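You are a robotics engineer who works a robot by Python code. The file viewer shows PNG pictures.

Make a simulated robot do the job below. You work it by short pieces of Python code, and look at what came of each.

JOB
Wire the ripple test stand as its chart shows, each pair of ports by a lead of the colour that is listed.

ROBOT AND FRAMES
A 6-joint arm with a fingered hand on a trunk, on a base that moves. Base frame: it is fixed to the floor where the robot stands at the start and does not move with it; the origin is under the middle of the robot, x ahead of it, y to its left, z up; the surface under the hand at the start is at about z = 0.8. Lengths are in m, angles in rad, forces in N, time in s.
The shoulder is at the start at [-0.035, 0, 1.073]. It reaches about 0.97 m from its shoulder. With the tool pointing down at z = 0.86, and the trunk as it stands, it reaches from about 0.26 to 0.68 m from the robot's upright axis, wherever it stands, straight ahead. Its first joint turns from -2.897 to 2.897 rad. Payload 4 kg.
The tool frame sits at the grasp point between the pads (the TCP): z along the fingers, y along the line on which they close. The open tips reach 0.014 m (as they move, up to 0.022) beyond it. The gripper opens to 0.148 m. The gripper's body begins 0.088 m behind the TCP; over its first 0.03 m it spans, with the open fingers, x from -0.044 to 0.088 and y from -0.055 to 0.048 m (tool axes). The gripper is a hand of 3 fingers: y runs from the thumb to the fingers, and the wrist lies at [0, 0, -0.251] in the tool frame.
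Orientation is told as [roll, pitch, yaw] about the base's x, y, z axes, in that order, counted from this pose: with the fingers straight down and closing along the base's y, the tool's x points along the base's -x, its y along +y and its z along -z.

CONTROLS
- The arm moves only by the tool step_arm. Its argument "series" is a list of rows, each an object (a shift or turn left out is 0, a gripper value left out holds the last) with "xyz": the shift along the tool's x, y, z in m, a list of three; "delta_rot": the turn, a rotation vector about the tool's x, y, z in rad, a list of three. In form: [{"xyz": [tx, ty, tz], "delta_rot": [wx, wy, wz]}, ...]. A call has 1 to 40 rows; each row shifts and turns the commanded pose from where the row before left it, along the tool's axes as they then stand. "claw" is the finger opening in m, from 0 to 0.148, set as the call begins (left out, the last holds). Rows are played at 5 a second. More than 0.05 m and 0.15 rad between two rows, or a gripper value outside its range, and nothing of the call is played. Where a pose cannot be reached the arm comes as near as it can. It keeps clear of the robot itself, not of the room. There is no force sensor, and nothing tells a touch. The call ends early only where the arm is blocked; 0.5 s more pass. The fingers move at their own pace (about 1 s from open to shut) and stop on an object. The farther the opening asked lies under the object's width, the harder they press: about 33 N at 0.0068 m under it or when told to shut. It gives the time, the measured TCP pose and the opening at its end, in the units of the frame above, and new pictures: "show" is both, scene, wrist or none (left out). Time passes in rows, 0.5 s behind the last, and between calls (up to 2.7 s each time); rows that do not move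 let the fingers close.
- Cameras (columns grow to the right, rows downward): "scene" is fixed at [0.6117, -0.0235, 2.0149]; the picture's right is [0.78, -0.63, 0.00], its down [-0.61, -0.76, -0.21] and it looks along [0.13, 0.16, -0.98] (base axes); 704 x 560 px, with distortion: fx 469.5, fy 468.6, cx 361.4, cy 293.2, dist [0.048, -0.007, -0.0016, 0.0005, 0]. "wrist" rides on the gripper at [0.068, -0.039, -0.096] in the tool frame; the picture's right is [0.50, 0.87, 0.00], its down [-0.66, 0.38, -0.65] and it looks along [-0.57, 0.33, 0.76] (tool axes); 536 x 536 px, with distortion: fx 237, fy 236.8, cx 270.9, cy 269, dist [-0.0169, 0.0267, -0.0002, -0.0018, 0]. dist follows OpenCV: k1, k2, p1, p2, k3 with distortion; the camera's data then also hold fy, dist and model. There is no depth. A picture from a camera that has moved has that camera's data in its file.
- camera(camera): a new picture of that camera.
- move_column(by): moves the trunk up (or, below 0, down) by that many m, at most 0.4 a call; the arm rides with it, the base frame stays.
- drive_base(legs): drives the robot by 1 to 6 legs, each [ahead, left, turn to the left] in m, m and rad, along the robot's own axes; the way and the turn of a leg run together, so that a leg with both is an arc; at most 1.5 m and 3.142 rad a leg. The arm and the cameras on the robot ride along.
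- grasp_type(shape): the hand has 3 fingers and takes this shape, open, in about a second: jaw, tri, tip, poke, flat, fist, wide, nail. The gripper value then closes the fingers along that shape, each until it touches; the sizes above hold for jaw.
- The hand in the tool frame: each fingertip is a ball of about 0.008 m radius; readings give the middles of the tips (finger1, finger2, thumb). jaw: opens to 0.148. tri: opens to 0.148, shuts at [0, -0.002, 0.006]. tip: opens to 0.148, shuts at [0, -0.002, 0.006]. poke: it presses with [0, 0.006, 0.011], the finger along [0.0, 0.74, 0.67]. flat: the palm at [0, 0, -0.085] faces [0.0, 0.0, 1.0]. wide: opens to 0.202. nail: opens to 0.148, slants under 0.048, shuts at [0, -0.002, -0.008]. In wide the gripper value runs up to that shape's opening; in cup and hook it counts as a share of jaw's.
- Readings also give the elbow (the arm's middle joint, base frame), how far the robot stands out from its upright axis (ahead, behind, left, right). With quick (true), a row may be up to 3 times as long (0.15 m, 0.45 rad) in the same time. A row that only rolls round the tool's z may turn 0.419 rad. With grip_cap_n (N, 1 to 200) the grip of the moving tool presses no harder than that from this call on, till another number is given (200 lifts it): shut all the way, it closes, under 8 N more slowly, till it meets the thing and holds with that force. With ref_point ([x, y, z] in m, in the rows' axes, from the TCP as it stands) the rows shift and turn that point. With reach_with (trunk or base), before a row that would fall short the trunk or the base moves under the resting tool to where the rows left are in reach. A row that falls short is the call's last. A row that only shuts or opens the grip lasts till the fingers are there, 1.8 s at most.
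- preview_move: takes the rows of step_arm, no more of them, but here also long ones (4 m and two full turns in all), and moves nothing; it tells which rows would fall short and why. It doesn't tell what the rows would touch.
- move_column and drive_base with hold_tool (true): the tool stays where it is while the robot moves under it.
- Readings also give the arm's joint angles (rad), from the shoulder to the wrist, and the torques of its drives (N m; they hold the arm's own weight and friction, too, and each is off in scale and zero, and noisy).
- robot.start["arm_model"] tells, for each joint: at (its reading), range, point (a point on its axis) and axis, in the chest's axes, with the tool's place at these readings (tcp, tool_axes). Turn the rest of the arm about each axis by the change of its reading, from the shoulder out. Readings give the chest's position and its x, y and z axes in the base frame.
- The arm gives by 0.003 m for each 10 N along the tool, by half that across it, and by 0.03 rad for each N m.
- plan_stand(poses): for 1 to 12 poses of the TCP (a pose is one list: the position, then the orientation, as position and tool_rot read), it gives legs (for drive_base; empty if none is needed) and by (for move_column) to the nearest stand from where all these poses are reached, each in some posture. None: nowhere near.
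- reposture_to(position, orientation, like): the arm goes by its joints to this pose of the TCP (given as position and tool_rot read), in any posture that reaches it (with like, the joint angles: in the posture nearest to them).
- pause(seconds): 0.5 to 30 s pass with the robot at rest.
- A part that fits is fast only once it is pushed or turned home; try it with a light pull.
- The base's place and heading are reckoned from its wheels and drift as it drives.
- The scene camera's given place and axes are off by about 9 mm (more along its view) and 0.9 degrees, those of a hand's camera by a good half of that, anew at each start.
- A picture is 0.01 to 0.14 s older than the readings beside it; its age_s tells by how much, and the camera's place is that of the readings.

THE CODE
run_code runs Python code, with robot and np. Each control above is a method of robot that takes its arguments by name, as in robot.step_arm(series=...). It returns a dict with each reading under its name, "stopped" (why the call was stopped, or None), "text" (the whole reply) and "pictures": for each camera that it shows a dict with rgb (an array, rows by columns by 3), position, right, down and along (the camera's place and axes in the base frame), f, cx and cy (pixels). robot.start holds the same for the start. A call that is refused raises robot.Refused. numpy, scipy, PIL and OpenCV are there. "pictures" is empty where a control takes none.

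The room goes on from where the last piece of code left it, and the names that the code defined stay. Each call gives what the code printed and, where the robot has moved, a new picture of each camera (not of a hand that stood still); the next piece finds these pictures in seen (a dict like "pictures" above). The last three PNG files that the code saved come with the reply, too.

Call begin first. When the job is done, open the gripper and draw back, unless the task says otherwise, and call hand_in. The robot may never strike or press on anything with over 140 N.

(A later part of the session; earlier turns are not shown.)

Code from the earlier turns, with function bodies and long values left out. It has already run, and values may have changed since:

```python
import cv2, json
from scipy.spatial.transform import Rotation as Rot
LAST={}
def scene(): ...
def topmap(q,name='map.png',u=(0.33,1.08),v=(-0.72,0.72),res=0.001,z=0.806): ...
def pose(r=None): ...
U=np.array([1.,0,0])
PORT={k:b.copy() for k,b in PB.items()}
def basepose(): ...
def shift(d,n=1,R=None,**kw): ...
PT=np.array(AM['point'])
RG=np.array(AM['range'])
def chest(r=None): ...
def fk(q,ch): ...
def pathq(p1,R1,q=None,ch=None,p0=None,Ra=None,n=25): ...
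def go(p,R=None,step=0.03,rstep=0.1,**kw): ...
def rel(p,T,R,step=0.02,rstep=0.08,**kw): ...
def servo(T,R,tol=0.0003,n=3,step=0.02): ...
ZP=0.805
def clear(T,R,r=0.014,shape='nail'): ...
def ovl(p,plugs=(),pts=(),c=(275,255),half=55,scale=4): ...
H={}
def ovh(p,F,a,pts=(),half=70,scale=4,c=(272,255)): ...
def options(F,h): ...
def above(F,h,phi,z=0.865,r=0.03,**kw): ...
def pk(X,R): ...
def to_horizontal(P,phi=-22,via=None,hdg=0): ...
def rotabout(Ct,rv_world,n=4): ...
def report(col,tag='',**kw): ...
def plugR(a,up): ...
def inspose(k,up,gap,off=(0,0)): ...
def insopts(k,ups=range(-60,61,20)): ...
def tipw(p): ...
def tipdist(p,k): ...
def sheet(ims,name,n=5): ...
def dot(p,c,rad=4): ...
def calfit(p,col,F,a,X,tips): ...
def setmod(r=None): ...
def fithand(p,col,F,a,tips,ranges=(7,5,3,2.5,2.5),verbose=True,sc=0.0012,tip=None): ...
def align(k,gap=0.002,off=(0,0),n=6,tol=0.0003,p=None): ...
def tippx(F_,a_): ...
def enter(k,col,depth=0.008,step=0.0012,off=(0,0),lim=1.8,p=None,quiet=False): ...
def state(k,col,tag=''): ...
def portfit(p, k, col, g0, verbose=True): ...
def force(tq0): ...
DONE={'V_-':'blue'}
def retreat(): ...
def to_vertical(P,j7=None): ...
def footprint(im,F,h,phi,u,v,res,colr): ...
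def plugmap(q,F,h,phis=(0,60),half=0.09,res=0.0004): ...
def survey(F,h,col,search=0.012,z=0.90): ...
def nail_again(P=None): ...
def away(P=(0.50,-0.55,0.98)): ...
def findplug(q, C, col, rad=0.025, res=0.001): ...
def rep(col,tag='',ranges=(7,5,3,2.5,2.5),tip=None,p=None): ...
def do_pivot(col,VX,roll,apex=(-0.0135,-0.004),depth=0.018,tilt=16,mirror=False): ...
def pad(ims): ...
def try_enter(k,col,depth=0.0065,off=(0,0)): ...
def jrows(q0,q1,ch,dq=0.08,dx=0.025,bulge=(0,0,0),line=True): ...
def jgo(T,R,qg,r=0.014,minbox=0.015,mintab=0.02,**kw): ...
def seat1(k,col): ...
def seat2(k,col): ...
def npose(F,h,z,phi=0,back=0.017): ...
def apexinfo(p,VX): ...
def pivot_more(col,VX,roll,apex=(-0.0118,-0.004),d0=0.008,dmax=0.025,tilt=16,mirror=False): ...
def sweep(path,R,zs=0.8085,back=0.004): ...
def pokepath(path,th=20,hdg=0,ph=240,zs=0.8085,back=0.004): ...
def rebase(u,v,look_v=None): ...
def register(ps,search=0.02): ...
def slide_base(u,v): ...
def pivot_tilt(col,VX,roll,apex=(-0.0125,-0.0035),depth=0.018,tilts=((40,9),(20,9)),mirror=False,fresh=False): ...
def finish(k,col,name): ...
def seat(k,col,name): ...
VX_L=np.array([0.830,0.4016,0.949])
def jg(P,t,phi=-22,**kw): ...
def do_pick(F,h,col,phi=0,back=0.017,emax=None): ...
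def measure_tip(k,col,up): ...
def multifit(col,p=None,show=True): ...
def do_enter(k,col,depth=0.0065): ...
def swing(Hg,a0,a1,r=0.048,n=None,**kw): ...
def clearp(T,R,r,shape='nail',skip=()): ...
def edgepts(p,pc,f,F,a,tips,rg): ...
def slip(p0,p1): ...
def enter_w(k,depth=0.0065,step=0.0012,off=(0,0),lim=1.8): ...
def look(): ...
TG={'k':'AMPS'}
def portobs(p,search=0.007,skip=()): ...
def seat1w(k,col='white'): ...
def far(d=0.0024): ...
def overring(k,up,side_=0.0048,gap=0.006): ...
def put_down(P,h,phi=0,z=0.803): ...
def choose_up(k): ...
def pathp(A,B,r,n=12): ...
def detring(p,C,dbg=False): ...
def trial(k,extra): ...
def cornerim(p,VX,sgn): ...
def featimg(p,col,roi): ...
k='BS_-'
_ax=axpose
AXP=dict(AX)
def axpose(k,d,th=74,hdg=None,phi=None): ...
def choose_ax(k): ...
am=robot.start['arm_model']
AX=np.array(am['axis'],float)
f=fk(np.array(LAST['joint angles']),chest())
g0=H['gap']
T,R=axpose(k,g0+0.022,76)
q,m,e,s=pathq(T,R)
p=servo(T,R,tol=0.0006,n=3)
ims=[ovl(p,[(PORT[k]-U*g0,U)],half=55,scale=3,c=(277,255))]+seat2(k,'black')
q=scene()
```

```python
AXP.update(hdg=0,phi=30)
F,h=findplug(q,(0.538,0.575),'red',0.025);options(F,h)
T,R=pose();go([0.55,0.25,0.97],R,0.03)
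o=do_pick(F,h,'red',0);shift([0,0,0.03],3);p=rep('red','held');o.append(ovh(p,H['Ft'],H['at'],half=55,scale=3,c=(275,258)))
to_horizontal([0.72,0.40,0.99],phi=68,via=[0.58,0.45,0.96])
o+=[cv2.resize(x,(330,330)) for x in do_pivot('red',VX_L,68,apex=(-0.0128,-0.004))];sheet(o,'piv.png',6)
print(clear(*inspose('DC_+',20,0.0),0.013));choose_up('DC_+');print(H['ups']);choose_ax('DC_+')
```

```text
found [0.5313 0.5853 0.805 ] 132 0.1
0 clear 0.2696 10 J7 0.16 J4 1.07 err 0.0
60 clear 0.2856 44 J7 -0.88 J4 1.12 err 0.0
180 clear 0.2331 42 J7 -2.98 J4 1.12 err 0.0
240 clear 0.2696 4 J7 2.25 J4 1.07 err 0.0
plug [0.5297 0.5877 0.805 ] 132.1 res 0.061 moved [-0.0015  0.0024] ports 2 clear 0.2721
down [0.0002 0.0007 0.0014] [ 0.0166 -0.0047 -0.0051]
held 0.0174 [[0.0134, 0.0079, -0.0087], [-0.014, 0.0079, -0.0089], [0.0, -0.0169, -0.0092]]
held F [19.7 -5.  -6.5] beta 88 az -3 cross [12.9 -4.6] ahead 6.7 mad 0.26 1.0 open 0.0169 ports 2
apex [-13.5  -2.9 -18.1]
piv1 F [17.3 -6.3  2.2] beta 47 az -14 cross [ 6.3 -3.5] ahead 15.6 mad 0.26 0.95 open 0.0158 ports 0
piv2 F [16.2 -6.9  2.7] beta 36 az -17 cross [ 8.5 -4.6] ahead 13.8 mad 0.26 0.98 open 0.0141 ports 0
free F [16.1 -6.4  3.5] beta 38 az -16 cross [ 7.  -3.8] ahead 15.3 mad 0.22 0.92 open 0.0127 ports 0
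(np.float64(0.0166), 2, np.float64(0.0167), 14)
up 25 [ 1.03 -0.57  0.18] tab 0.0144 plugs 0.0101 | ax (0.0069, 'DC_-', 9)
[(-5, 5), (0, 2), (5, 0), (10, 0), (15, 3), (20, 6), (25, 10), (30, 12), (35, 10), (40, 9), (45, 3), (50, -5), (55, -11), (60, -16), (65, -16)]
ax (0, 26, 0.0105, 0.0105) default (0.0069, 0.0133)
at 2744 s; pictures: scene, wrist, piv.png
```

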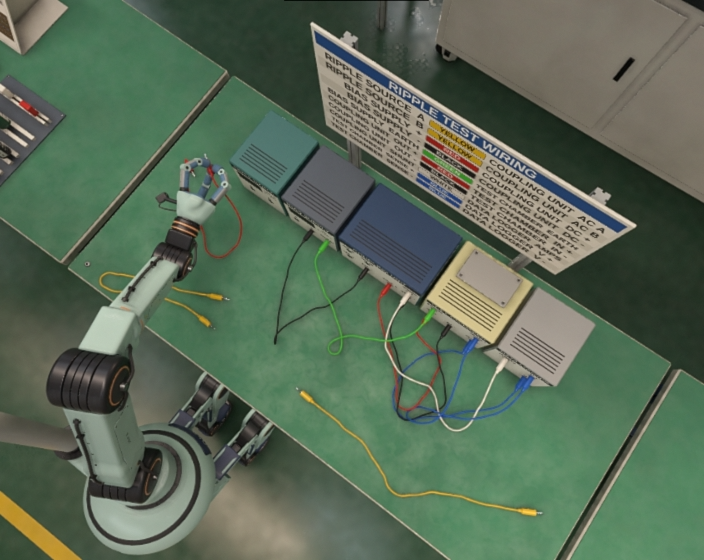

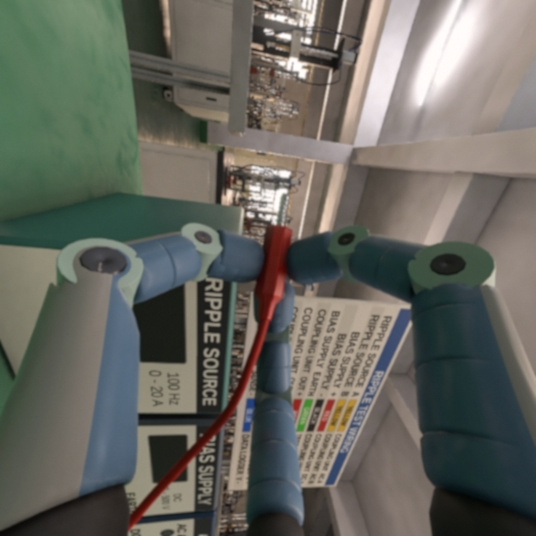

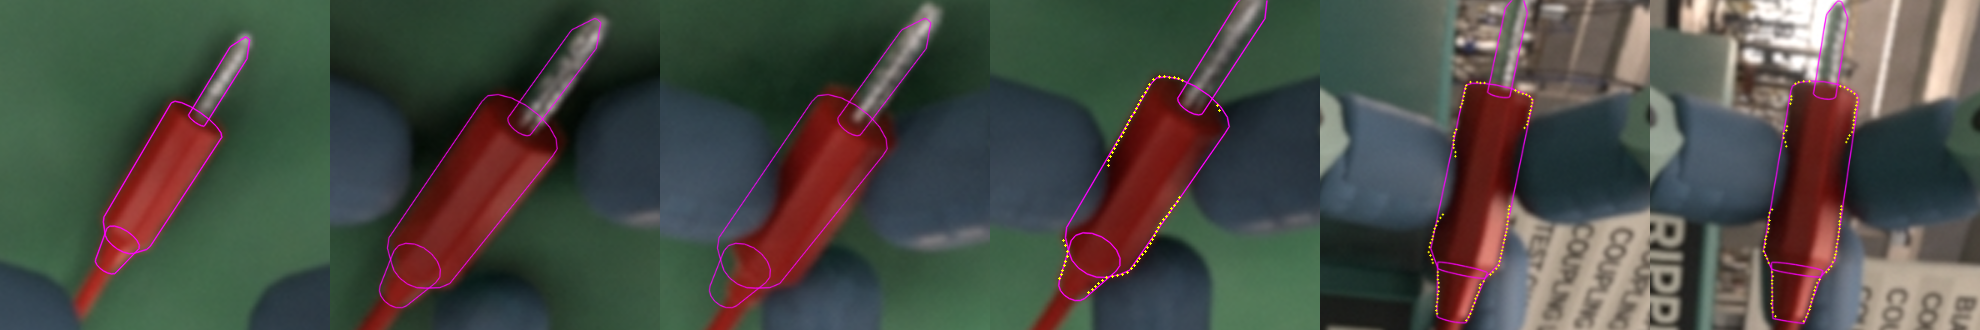

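```python
go([0.74,0.39,0.98],pose()[1],0.02);jg((0.72,0.20,0.98),82,40);jg((0.72,0.04,0.96),80,40);k='DC_+';TG['k']=k
up=choose_up(k)[0];A=inspose(k,up,0.035);A=(A[0]+[0,0,0.025],A[1]);print(pathp(pose(),A,0.013),pathp(A,inspose(k,up,0.013),0.013),pathp(inspose(k,up,-0.002),axpose(k,0.029,76),0.022))
ims=do_enter(k,'red');sheet(ims,'ina.png',6);print(H['depth'],clear(*pose(),0.011),clearp(*pose(),0.013))
```

```text
up 25 [ 1.03 -0.57  0.18] tab 0.0144 plugs 0.0101 | ax (0.0103, 'DC_-', 9)
(0.0358, 'BS_E', 15) (0.0219, 'BS_E', 16) (0.012, 'BS_E', 16)
up 25 [ 1.03 -0.57  0.18] tab 0.0144 plugs 0.0101 | ax (0.0103, 'DC_-', 9)
near F [16.1 -6.6  4.3] beta 39 az -19 cross [ 6.5 -3.3] ahead 16.4 mad 0.23 0.98 open 0.0116 ports 3
glint-model [ 3.  -4.4] strength 12.0 False
tip F [14.7 -4.9  5. ] beta 33 az -15 cross [ 6.2 -2.6] ahead 16.2 mad 0.27 0.99 open 0.0104 ports 3
re-aim 5.6604935556564975
aligned 2 [-2.7  0.   0.2] ang [-0.2 -0. ] ports ['AC_A', 'AC_B', 'DC_+']
enter ok at [ 7.   0.1 -0.3] steps 8
0.006960117640133379 (np.float64(0.0129), 2, np.float64(0.0171), 14) (0.0117, 'BS_E', 16)
at 2764 s; pictures: scene, wrist, ina.png
```

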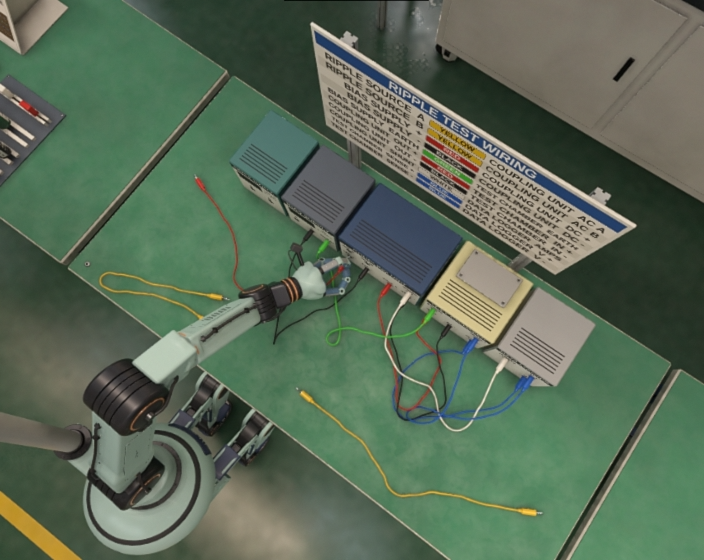

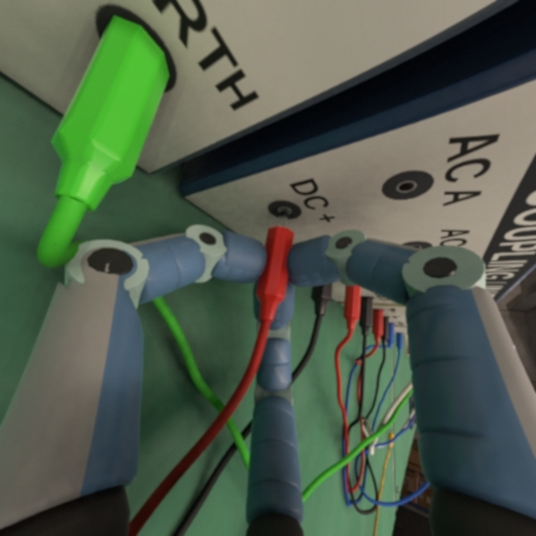

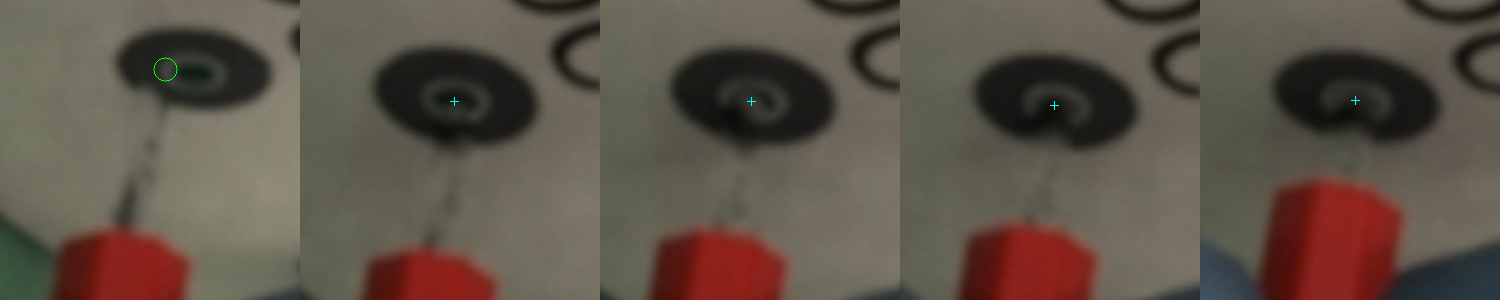

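```python
TG['k']=None;seat(k,'red','in');AXP.update(hdg=0,phi=30)
to_vertical([0.56,0.05,0.98]);q=scene()
topmap(q,'map.png',u=(0.38,0.87),v=(-0.2,0.65),res=0.0006)
F,h=findplug(q,(0.77,0.505),'red',0.035);options(F,h)
```

```text
gap,clr [(11.6, 11.5), (9.0, 9.3), (6.4, 6.7)]
DC_+ gap 5.9 lean [2.9 1.1] n 121 / 121 mad 0.31 ports 1
push (moved,F) [(0.5, 9), (1.7, 14), (1.7, 17), (2.5, 20), (3.8, 22), (8.3, 14), (8.4, 20)] g0 5.9 clr 0.0051
pull 6.3 [-3.   0.2  1.2]
found [0.7691 0.5114 0.805 ] 71 0.11
0 clear 0.0544 10 J7 0.84 J4 0.2 err 0.066
60 clear 0.068 10 J7 -0.2 J4 0.2 err 0.061
180 clear 0.0339 42 J7 -2.3 J4 0.2 err 0.061
240 clear 0.041 42 J7 2.93 J4 0.2 err 0.066
at 2790 s; pictures: scene, wrist, inb.png, map.png
```

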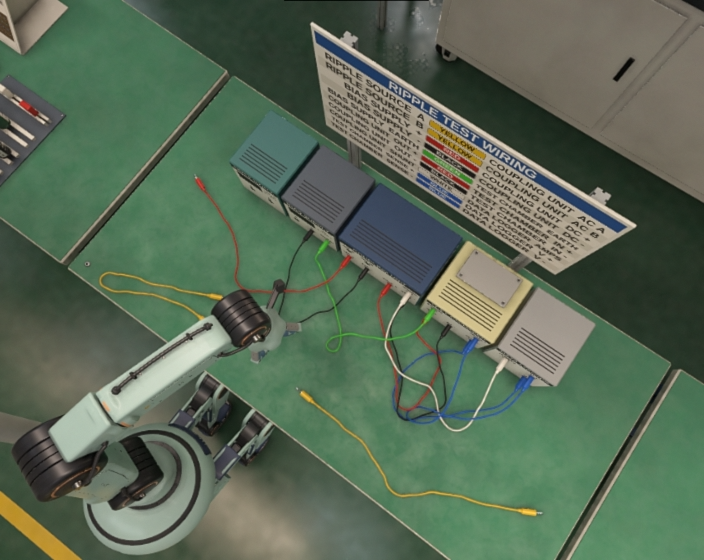

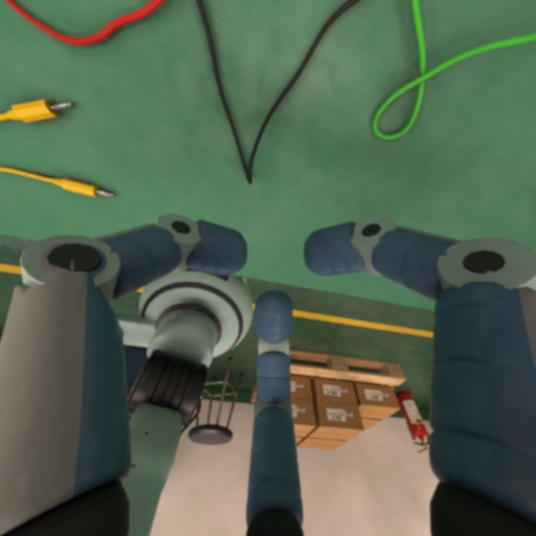

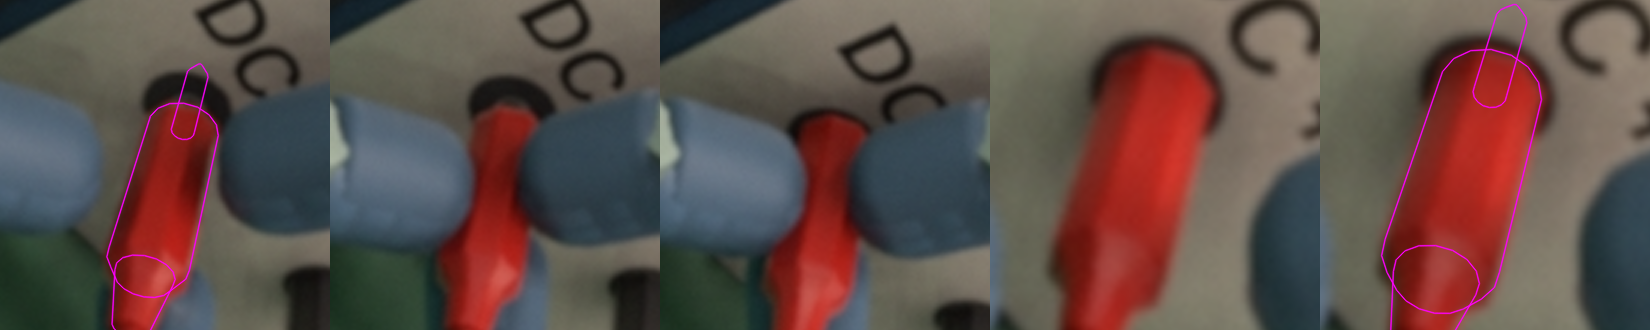

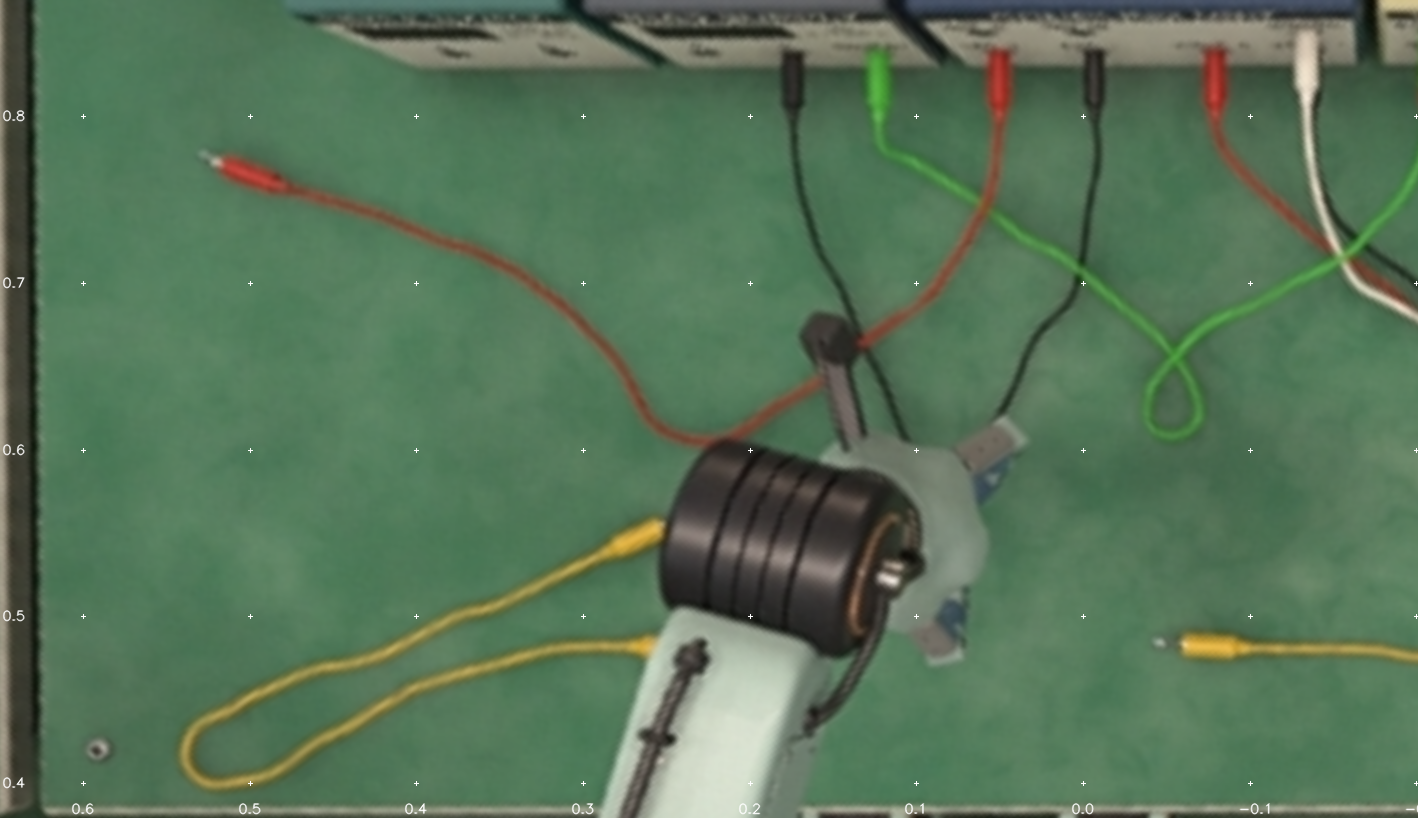

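```python
rebase(0.14,0.30,0.2);options(F,h)
above(np.array([0.68,0.46,ZP]),71,0,z=0.93)
o=do_pick(F,h,'red',0);shift([-0.02,0,0.03],3);p=rep('red','held');o.append(ovh(p,H['Ft'],H['at'],half=55,scale=3,c=(275,258)))
to_horizontal([0.72,0.41,0.99],phi=68,via=[0.66,0.45,0.95])
o+=[cv2.resize(x,(330,330)) for x in do_pivot('red',VX_L,68,apex=(-0.0128,-0.004))];sheet(o,'piv.png',6)
print(clear(*inspose('BS_+',20,0.0),0.013));choose_up('BS_+');print(H['ups']);choose_ax('BS_+')
```

```text
drive None [ 0.138  0.303 -0.004]
reg [5, 4] [-0.0004 -0.0013  0.0001] cost 2.1
0 clear 0.0544 10 J7 0.66 J4 0.5 err 0.0
60 clear 0.068 10 J7 -0.37 J4 0.6 err 0.0
180 clear 0.0339 42 J7 -2.47 J4 0.6 err 0.0
240 clear 0.041 42 J7 2.76 J4 0.5 err 0.0
plug [0.7715 0.5136 0.805 ] 69.1 res 0.068 moved [0.0024 0.0022] ports 2 clear 0.0552
down [0.0004 0.0008 0.001 ] [ 0.016  -0.0042 -0.0055]
held 0.0163 [[0.0114, 0.008, -0.0091], [-0.0113, 0.0069, -0.0105], [0.0007, -0.0159, -0.0091]]
held F [17.9 -3.1 -4. ] beta 90 az 3 cross [ 2.9 -3.9] ahead 15.0 mad 0.14 0.97 open 0.0152 ports 2
goto err [-0.0003  0.0033 -0.    ] 0.007
apex [-12.9  -3.9 -18.2]
piv1 F [14.5 -4.1  6.7] beta 37 az 3 cross [ 3.  -4.8] ahead 19.1 mad 0.25 0.96 open 0.013 ports 0
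piv2 F [11.4 -2.8  8.8] beta 25 az 6 cross [ 3.6 -3.5] ahead 19.0 mad 0.32 0.98 open 0.0113 ports 0
free F [11.2 -2.8  9.3] beta 26 az 2 cross [ 2.7 -3.1] ahead 19.7 mad 0.27 0.97 open 0.0114 ports 0
(np.float64(0.0196), 2, np.float64(0.017), 8)
up 20 [ 0.02 -0.45  1.18] tab 0.017 plugs 0.012 | ax (0.0048, 'BS_-', 9)
[(-10, 18), (-5, 21), (0, 24), (5, 23), (10, 19), (15, 16), (20, 12), (25, 8), (30, 5), (35, 2), (40, 0), (45, -2), (50, -3), (55, -3), (60, -2), (65, 0)]
ax (-5, 26, 0.0101, 0.0105) default (0.0051, 0.0133)
at 2838 s; pictures: scene, wrist, piv.png
```

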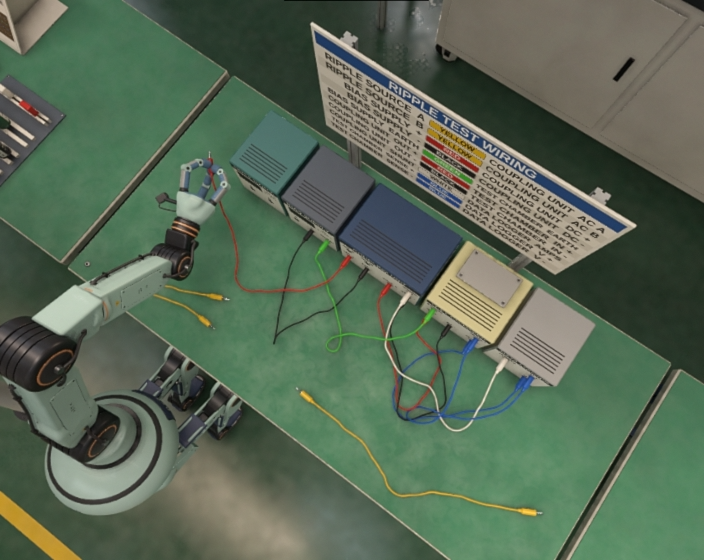

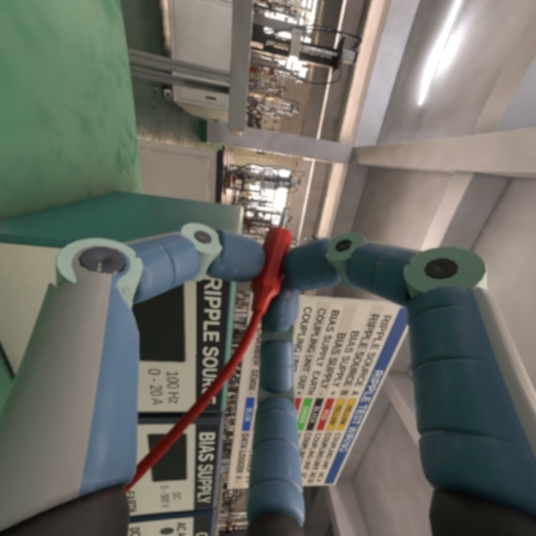

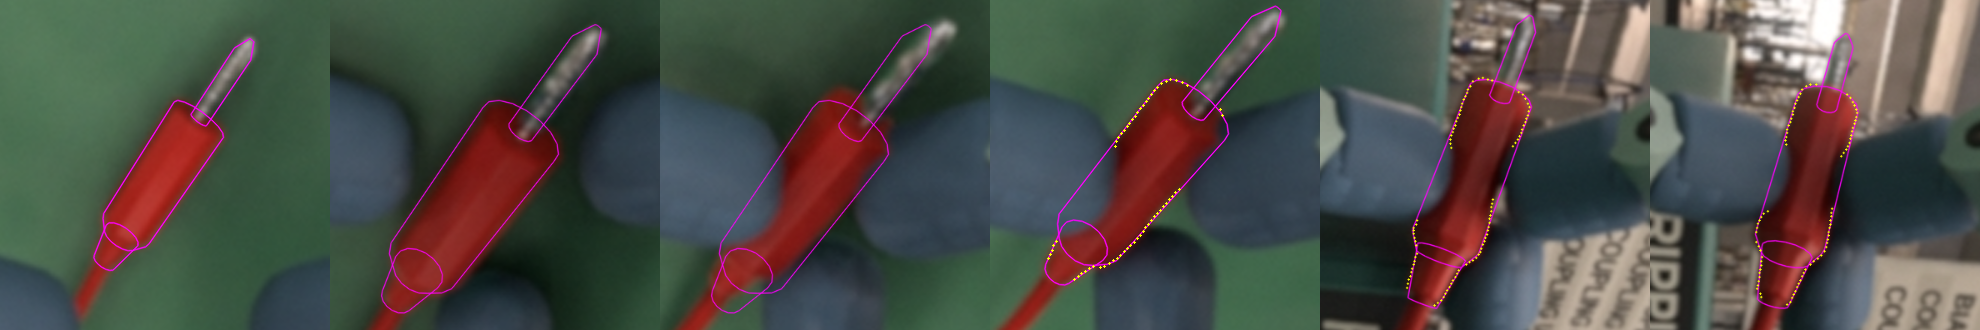

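```python
print(pose(), AXP)
go([0.74,0.39,0.98],pose()[1],0.02); jg((0.73,0.25,0.93),80,35); k='BS_+'; TG['k']=k; ims=do_enter(k,'red'); sheet(ims,'ina.png',6)
print(H)
```

```text
95,  72],
        [ 66,  95,  71],
        [ 66,  94,  70],
        ...,
        [ 48,  72,  52],
        [ 48,  72,  52],
        [ 48,  73,  52]],

       [[ 67,  95,  72],
        [ 67,  95,  72],
        [ 66,  94,  70],
        ...,
        [ 48,  72,  52],
        [ 48,  72,  52],
        [ 48,  73,  52]],

       [[ 68,  96,  72],
        [ 66,  94,  71],
        [ 66,  93,  70],
        ...,
        [ 48,  72,  52],
        [ 48,  72,  52],
        [ 48,  73,  52]],

       ...,

       [[ 52,  77,  57],
        [ 50,  75,  55],
        [ 48,  74,  53],
        ...,
        [ 67, 103,  76],
        [ 67, 103,  76],
        [ 68, 103,  76]],

       [[ 52,  78,  57],
        [ 50,  76,  55],
        [ 48,  74,  53],
        ...,
        [ 67, 103,  76],
        [ 67, 103,  76],
        [ 67, 103,  76]],

       [[ 51,  77,  56],
        [ 50,  75,  54],
        [ 49,  74,  54],
        ...,
        [ 66, 102,  75],
        [ 66, 102,  75],
        [ 66, 102,  75]]], shape=(330, 330, 3), dtype=uint8), array([[[ 76, 110,  81],
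        [ 76, 110,  81],
        [ 75, 109,  81],
        ...,
        [ 57,  86,  65],
        [ 57,  87,  65],
        [ 58,  87,  66]],

       [[ 76, 110,  81],
        [ 76, 110,  81],
        [ 76, 110,  81],
        ...,
        [ 57,  86,  65],
        [ 57,  87,  65],
        [ 58,  88,  66]],

       [[ 75, 109,  80],
        [ 76, 110,  81],
        [ 76, 110,  81],
        ...,
        [ 56,  85,  64],
        [ 57,  86,  65],
        [ 58,  88,  66]],

       ...,

       [[ 74, 105,  77],
        [ 75, 104,  76],
        [ 77, 103,  75],
        ...,
        [ 69, 103,  77],
        [ 69, 103,  77],
        [ 70, 103,  77]],

       [[ 75, 104,  76],
        [ 77, 103,  75],
        [ 79, 102,  74],
        ...,
        [ 70, 103,  77],
        [ 70, 103,  77],
        [ 70, 103,  77]],

       [[ 76, 103,  76],
        [ 78, 102,  74],
        [ 80, 101,  74],
        ...,
        [ 70, 104,  77],
        [ 70, 103,  77],
        [ 70, 103,  77]]], shape=(330, 330, 3), dtype=uint8), array([[[ 53,  79,  71],
        [ 53,  79,  71],
        [ 54,  80,  72],
        ...,
        [ 95,  84,  78],
        [109,  96,  89],
        [122, 108,  99]],

       [[ 53,  79,  71],
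        [ 53,  79,  71],
        [ 53,  80,  71],
        ...,
        [103,  92,  85],
        [119, 105,  96],
        [132, 117, 107]],

       [[ 52,  79,  71],
        [ 53,  79,  71],
        [ 53,  79,  71],
        ...,
        [113, 100,  92],
        [129, 115, 105],
        [142, 126, 115]],

       ...,

       [[ 36,  37,  30],
        [ 47,  47,  40],
        [ 60,  59,  51],
        ...,
        [126, 116, 104],
        [126, 117, 105],
        [129, 119, 107]],

       [[ 33,  34,  28],
        [ 42,  42,  35],
        [ 52,  52,  44],
        ...,
        [127, 117, 105],
        [127, 117, 105],
        [129, 119, 107]],

       [[ 32,  32,  27],
        [ 38,  38,  31],
        [ 45,  45,  38],
        ...,
        [128, 117, 106],
        [128, 117, 106],
        [130, 119, 108]]], shape=(330, 330, 3), dtype=uint8), array([[[129, 118, 105],
        [125, 115, 102],
        [123, 113, 100],
        ...,
        [156, 138, 125],
        [147, 131, 118],
        [139, 124, 112]],

       [[129, 118, 106],
        [126, 115, 102],
        [124, 113, 101],
        ...,
        [154, 137, 124],
        [145, 129, 117],
        [136, 122, 110]],

       [[130, 119, 107],
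        [126, 115, 103],
        [124, 113, 101],
        ...,
        [152, 136, 123],
        [142, 127, 115],
        [134, 120, 109]],

       ...,

       [[147, 141, 128],
        [148, 142, 129],
        [149, 143, 130],
        ...,
        [170, 156, 138],
        [169, 155, 137],
        [168, 155, 137]],

       [[135, 130, 117],
        [137, 131, 119],
        [138, 133, 120],
        ...,
        [169, 155, 138],
        [168, 155, 138],
        [168, 155, 137]],

       [[122, 116, 105],
        [123, 118, 106],
        [125, 120, 108],
        ...,
        [169, 155, 138],
        [168, 155, 138],
        [168, 155, 137]]], shape=(330, 330, 3), dtype=uint8)], 'beta': np.float64(21.330096951773548), 'ahead': np.float64(0.019077063862240253), 'up': 20, 'glint': array([284.6119, 207.2502]), 'depth': np.float64(0.00037789577870894764), 'p': {'position': array([0.7394, 0.2707, 0.9105]), 'right': array([ 0.2055, -0.6383,  0.7418]), 'down': array([-0.8361, -0.5084, -0.2059]), 'along': array([ 0.5086, -0.578 , -0.6382]), 'f': 237.0, 'cx': 270.9, 'cy': 269.0, 'fy': 236.8, 'dist': array([-0.0169,  0.0267, -0.0002, -0.0018,  0.    ]), 'model': 'radial', 'age_s': 0.031, 'rgb': array([[[136, 135, 115],
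        [136, 136, 116],
        [136, 136, 115],
        ...,
        [ 38,  37,  36],
        [ 38,  37,  36],
        [ 38,  37,  37]],

       [[137, 136, 116],
        [136, 135, 115],
        [135, 135, 115],
        ...,
        [ 38,  37,  36],
        [ 38,  37,  36],
        [ 38,  37,  37]],

       [[135, 134, 115],
        [135, 134, 115],
        [136, 135, 116],
        ...,
        [ 39,  38,  37],
        [ 39,  38,  37],
        [ 40,  38,  38]],

       ...,

       [[ 12,  10,  10],
        [ 13,  11,   9],
        [ 13,  11,  10],
        ...,
        [ 48,  43,  40],
        [ 47,  43,  39],
        [ 47,  43,  40]],

       [[ 12,  11,  10],
        [ 13,  12,  11],
        [ 14,  12,  11],
        ...,
        [ 48,  43,  40],
        [ 48,  44,  40],
        [ 48,  44,  40]],

       [[ 13,  12,  10],
        [ 14,  12,  11],
        [ 15,  13,  12],
        ...,
        [ 48,  43,  40],
        [ 48,  43,  39],
        [ 49,  45,  41]]], shape=(536, 536, 3), dtype=uint8), 'To': array([0.7384, 0.3835, 0.8397]), 'Ro': array([[ 0.2796,  0.2228,  0.9339],
       [ 0.4084, -0.9079,  0.0943],
       [ 0.8689,  0.355 , -0.3449]]), 'T': array([0.7994, 0.2053, 0.8388]), 'R': array([[ 0.3607,  0.023 ,  0.9324],
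       [ 0.339 , -0.9346, -0.1081],
       [ 0.8689,  0.355 , -0.3449]]), 'nport': 1, 'e': array([-0.0004,  0.0001, -0.0009, -0.    ,  0.    ,  0.    ]), 'obs': {'BS_+': array([284.4805, 206.8985])}}, 'final': {'position': array([0.7172, 0.1017, 0.906 ]), 'right': array([ 0.2073, -0.5553,  0.8054]), 'down': array([-0.7348, -0.6319, -0.2465]), 'along': array([ 0.6458, -0.5407, -0.539 ]), 'f': 237.0, 'cx': 270.9, 'cy': 269.0, 'fy': 236.8, 'dist': array([-0.0169,  0.0267, -0.0002, -0.0018,  0.    ]), 'model': 'radial', 'age_s': 0.021, 'rgb': array([[[25, 37, 26],
        [23, 34, 23],
        [21, 30, 21],
        ...,
        [44, 53, 67],
        [43, 52, 66],
        [44, 53, 67]],

       [[31, 45, 32],
        [26, 39, 28],
        [22, 33, 23],
        ...,
        [46, 55, 68],
        [45, 53, 67],
        [46, 54, 69]],

       [[39, 55, 41],
        [33, 47, 34],
        [28, 40, 28],
        ...,
        [45, 54, 68],
        [45, 53, 68],
        [46, 54, 69]],

       ...,

       [[84, 80, 74],
        [77, 73, 67],
        [62, 58, 53],
        ...,
        [45, 41, 39],
        [45, 40, 38],
        [47, 42, 39]],

       [[56, 54, 49],
        [48, 45, 41],
        [34, 31, 28],
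        ...,
        [45, 40, 38],
        [45, 41, 39],
        [45, 40, 37]],

       [[28, 27, 23],
        [23, 21, 17],
        [18, 15, 13],
        ...,
        [45, 40, 38],
        [44, 40, 37],
        [45, 41, 38]]], shape=(536, 536, 3), dtype=uint8), 'To': array([0.7681, 0.2222, 0.8472]), 'Ro': array([[ 0.118 ,  0.2983,  0.9471],
       [ 0.4767, -0.8537,  0.2095],
       [ 0.8711,  0.4268, -0.243 ]]), 'T': array([0.7928, 0.0409, 0.8458]), 'R': array([[ 0.2177,  0.108 ,  0.97  ],
       [ 0.4402, -0.8979,  0.0012],
       [ 0.8711,  0.4267, -0.243 ]]), 'nport': 1, 'e': array([-0.0003, -0.0004, -0.0015,  0.    ,  0.    , -0.    ]), 'obs': {'AC_A': array([370.6465, 180.6292])}}, 'ups': [(-10, 18), (-5, 21), (0, 24), (5, 23), (10, 19), (15, 16), (20, 12), (25, 8), (30, 5), (35, 2), (40, 0), (45, -2), (50, -3), (55, -3), (60, -2), (65, 0)]}
at 2851 s; pictures: scene, wrist, ina.png
```

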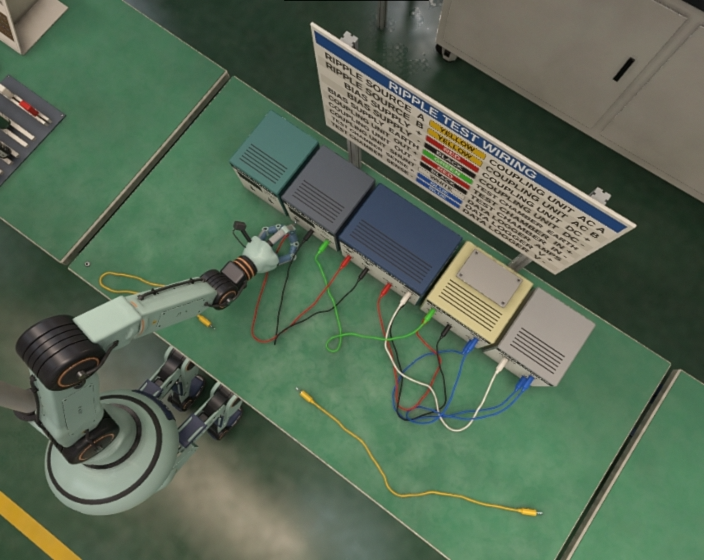

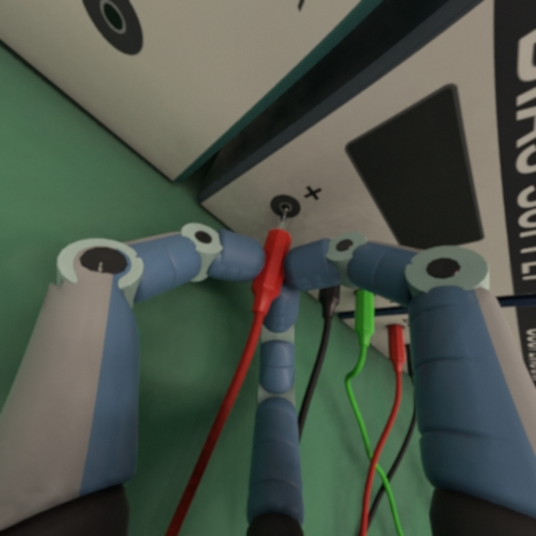

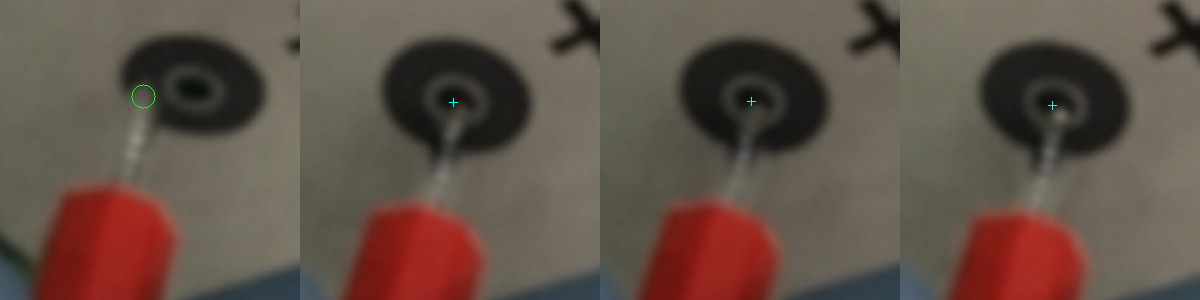

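```python
import inspect
print({k:(v if np.size(v)<8 and not isinstance(v,(dict,list)) else type(v)) for k,v in H.items() if not isinstance(v,(dict,list))})
print(pose())
```

```text
{'Ft': array([ 0.0112, -0.0032,  0.0093]), 'at': array([0.3628, 0.0259, 0.9315]), 'E': <class 'numpy.ndarray'>, 'last': (array([ 0.01  , -0.0022,  0.009 ]), array([0.3703, 0.0342, 0.9283])), 'mad': np.float64(0.21772731083717645), 'frac': 1.0, 'gap': np.float64(0.005868034740845484), 'F': array([0.7715, 0.5136, 0.805 ]), 'h': np.float64(69.1238872280101), 'beta': np.float64(21.330096951773548), 'ahead': np.float64(0.019077063862240253), 'up': 20, 'glint': array([284.6119, 207.2502]), 'depth': np.float64(0.00037789577870894764)}
(array([0.7992, 0.2046, 0.8404]), array([[ 0.3597,  0.0246,  0.9328],
       [ 0.3388, -0.9349, -0.1059],
       [ 0.8694,  0.3541, -0.3446]]))
at 2851 s; pictures: none, as the robot has not moved
```

```python
shift([-0.005,0,0],2); p=rep('red','back',ranges=(4,2.5,2.5))
far(0.002)
ims=try_enter(k,'red'); sheet(ims,'ina.png',6); print(H['depth'])
```

```text
back F [10.  -2.2  9.2] beta 21 az 6 cross [ 3.2 -2.9] ahead 19.0 mad 0.23 1.0 open 0.0107 ports 1
aligned 2 [-1.7  0.1 -0.1] ang [-0.9  0. ] ports ['BS_+']
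enter ok at [6.9 0.6 0.4] steps 8
0.006876624954039068
at 2857 s; pictures: scene, wrist, ina.png
```

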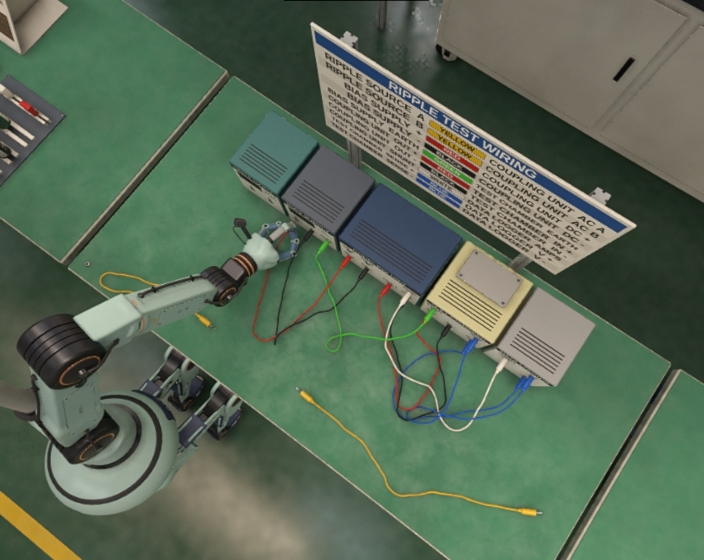

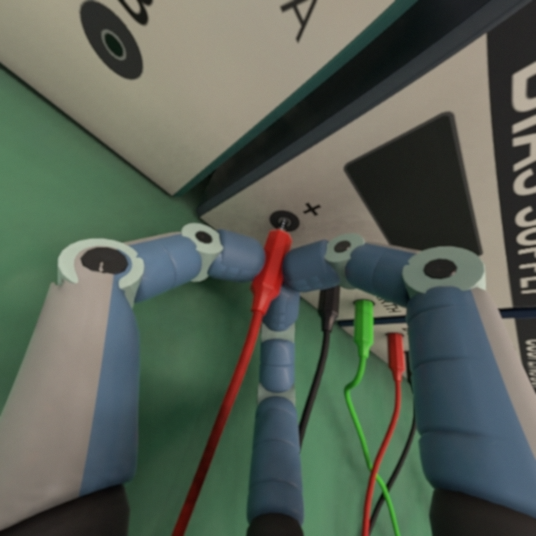

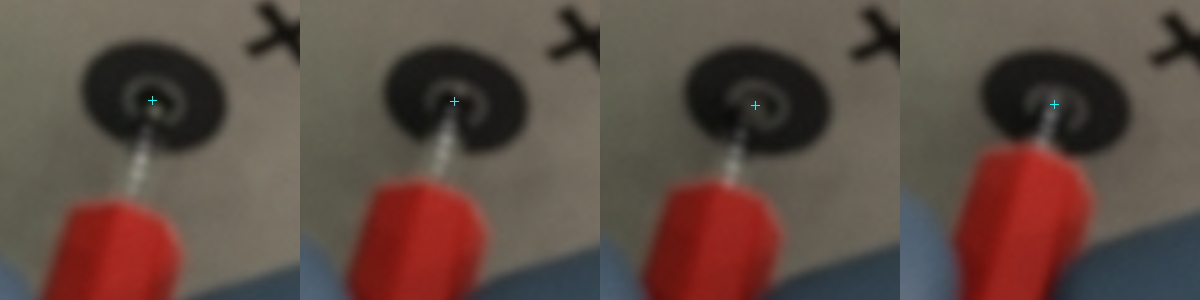

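```python
TG['k']=None; seat(k,'red','in'); AXP.update(hdg=0,phi=30); print(DONE)
```

```text
gap,clr [(11.5, 15.8), (9.7, 13.0), (7.8, 11.4), (6.3, 9.7)]
BS_+ gap 7.0 lean [2.  3.3] n 110 / 110 mad 0.34 ports 0
push (moved,F) [(0.6, 6), (1.6, 9), (3.0, 12), (6.2, 11), (7.6, 10), (8.3, 14), (8.9, 19)] g0 7.0 clr 0.0057
pull 6.0 [-5.3  1.   0.2]
{'V_-': 'blue', 'SEN-': 'blue', 'OUT+': 'red', 'IN_+': 'red', 'IN_-': 'black', 'OUT-': 'black', 'AMPS': 'white', 'SHUNT': 'white', 'V_+': 'blue', 'SEN+': 'blue', 'TC_E': 'green', 'DC_-': 'black', 'BS_E': 'green', 'BS_-': 'black', 'DC_+': 'red', 'BS_+': 'red'}
at 2876 s; pictures: scene, wrist, inb.png
```

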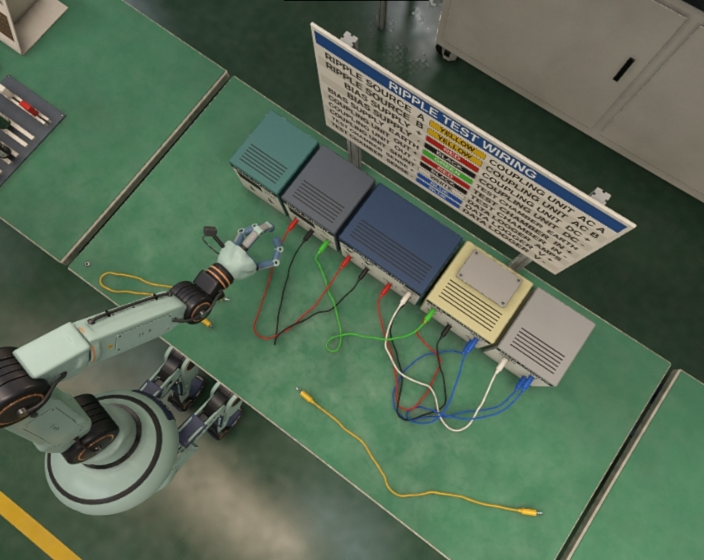

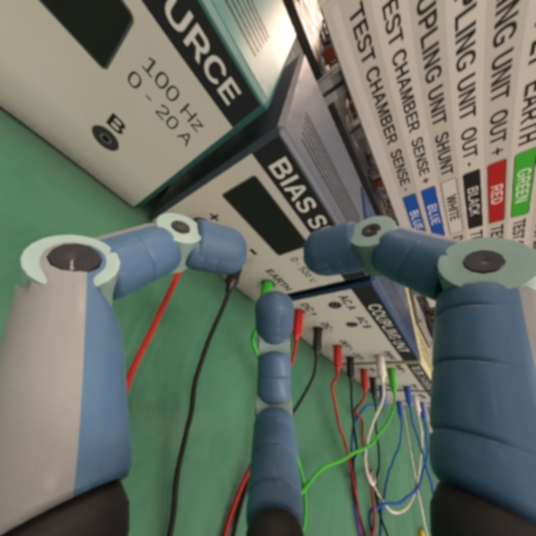

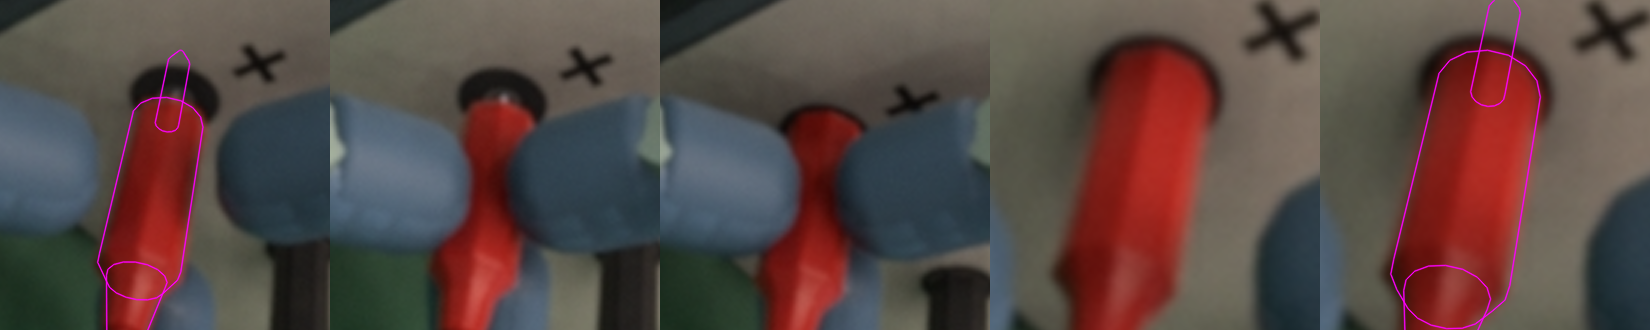

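```python
to_vertical([0.70,0.35,0.98])
q=scene(); topmap(q,'map.png',u=(0.36,0.86),v=(-0.1,0.65),res=0.001)
print(LAST['joint angles'])
```

```text
[-0.115, 0.33, 0.0, 0.89, -0.033, 1.677, 1.318]
at 2883 s; pictures: scene, wrist, map.png
```

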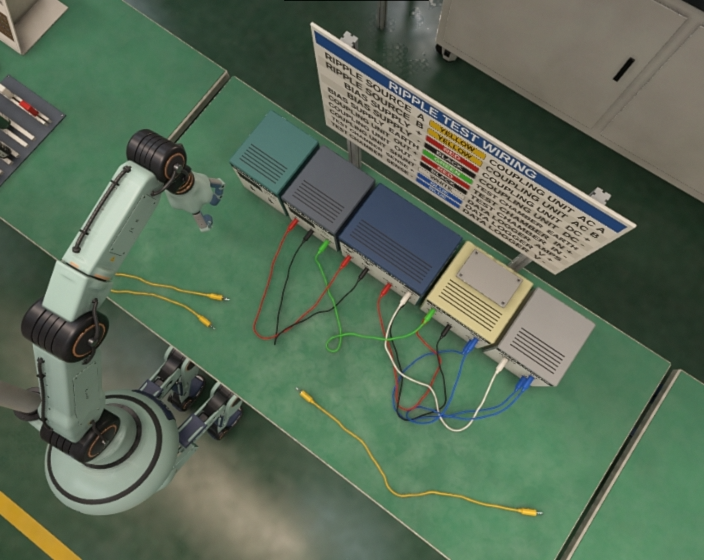

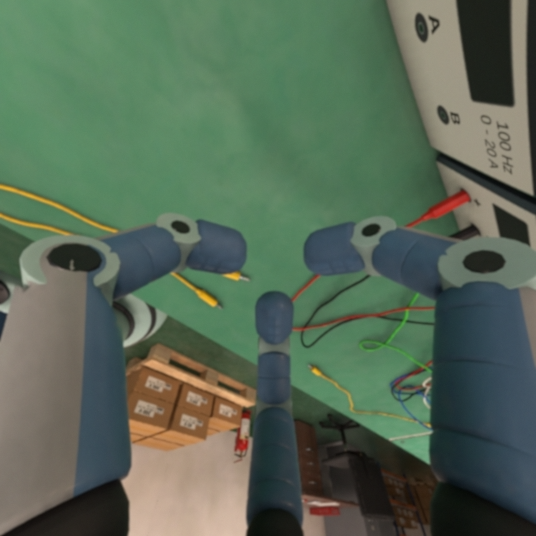

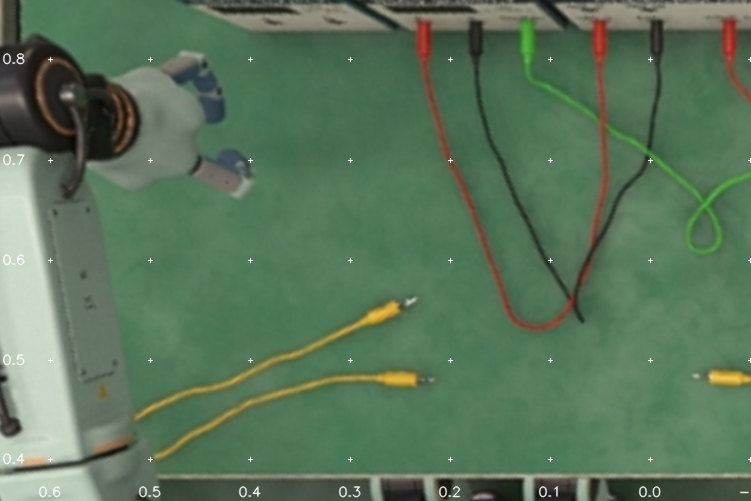

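```python
FA,hA=findplug(q,(0.547,0.266),'yellow',0.015); options(FA,hA)
FB,hB=findplug(q,(0.481,0.250),'yellow',0.015); options(FB,hB)
sheet([plugmap(q,FA,hA,phis=(0,)),plugmap(q,FB,hB,phis=(0,))],'pm.png',2)
print(basepose())
```

```text
found [0.5523 0.257  0.805 ] -65 0.09
0 clear 0.1988 42 J7 2.61 J4 1.87 err 0.0
60 clear 0.1839 42 J7 1.58 J4 1.85 err 0.0
180 clear 0.2258 10 J7 -0.52 J4 1.85 err 0.0
240 clear 0.2281 10 J7 -1.58 J4 1.87 err 0.0
found [0.4811 0.2382 0.805 ] -92 0.09
0 clear 0.287 16 J7 3.0 J4 2.06 err 0.0
60 clear 0.2398 42 J7 1.96 J4 2.04 err 0.0
180 clear 0.2941 44 J7 -0.14 J4 2.04 err 0.0
240 clear 0.287 10 J7 -1.19 J4 2.06 err 0.0
(np.float64(0.13940444137281355), np.float64(0.3025260156072647), np.float64(-0.004083785705949666))
at 2883 s; pictures: pm.png
```

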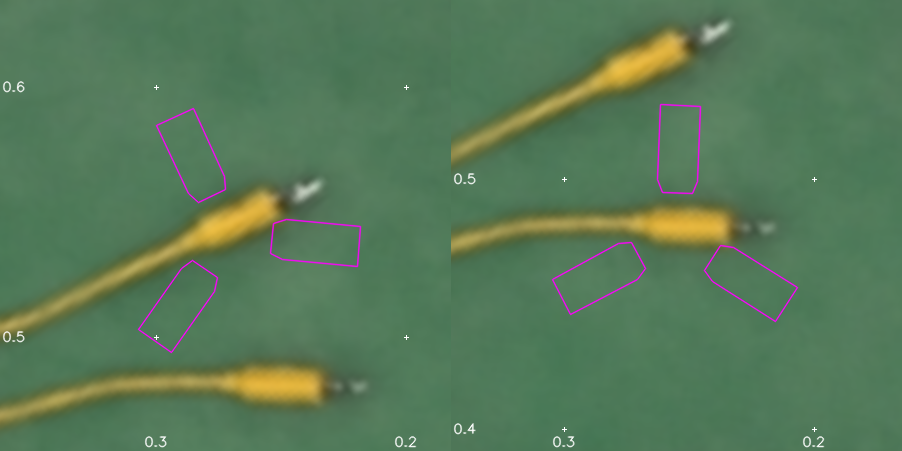

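```python
o=do_pick(FA,hA,'yellow',0,emax=0.3); shift([0,0,0.03],3); p=rep('yellow','held'); o.append(ovh(p,H['Ft'],H['at'],half=55,scale=3,c=(277,255))); sheet(o,'pk.png',4); print(RG)
```

```text
plug [0.5536 0.2518 0.805 ] -65.4 res 0.065 moved [ 0.0013 -0.0052] ports 0 clear 0.1976
down [-0.0014 -0.0005  0.0017] [ 0.0171 -0.0055 -0.0048]
held 0.0163 [[0.0121, 0.0068, -0.0094], [-0.0136, 0.0069, -0.009], [0.0001, -0.0167, -0.0089]]
held F [ 20.7  -4.5 -10.7] beta 93 az -1 cross [28.  -4.6] ahead -7.4 mad 0.36 0.97 open 0.0163 ports 0
[[-2.8623  2.8623]
 [-1.4661  2.0595]
 [ 0.      0.    ]
 [ 0.0349  2.5656]
 [-2.8623  2.8623]
 [-2.0071  2.0071]
 [-3.002   3.002 ]]
at 2892 s; pictures: scene, wrist, pk.png
```

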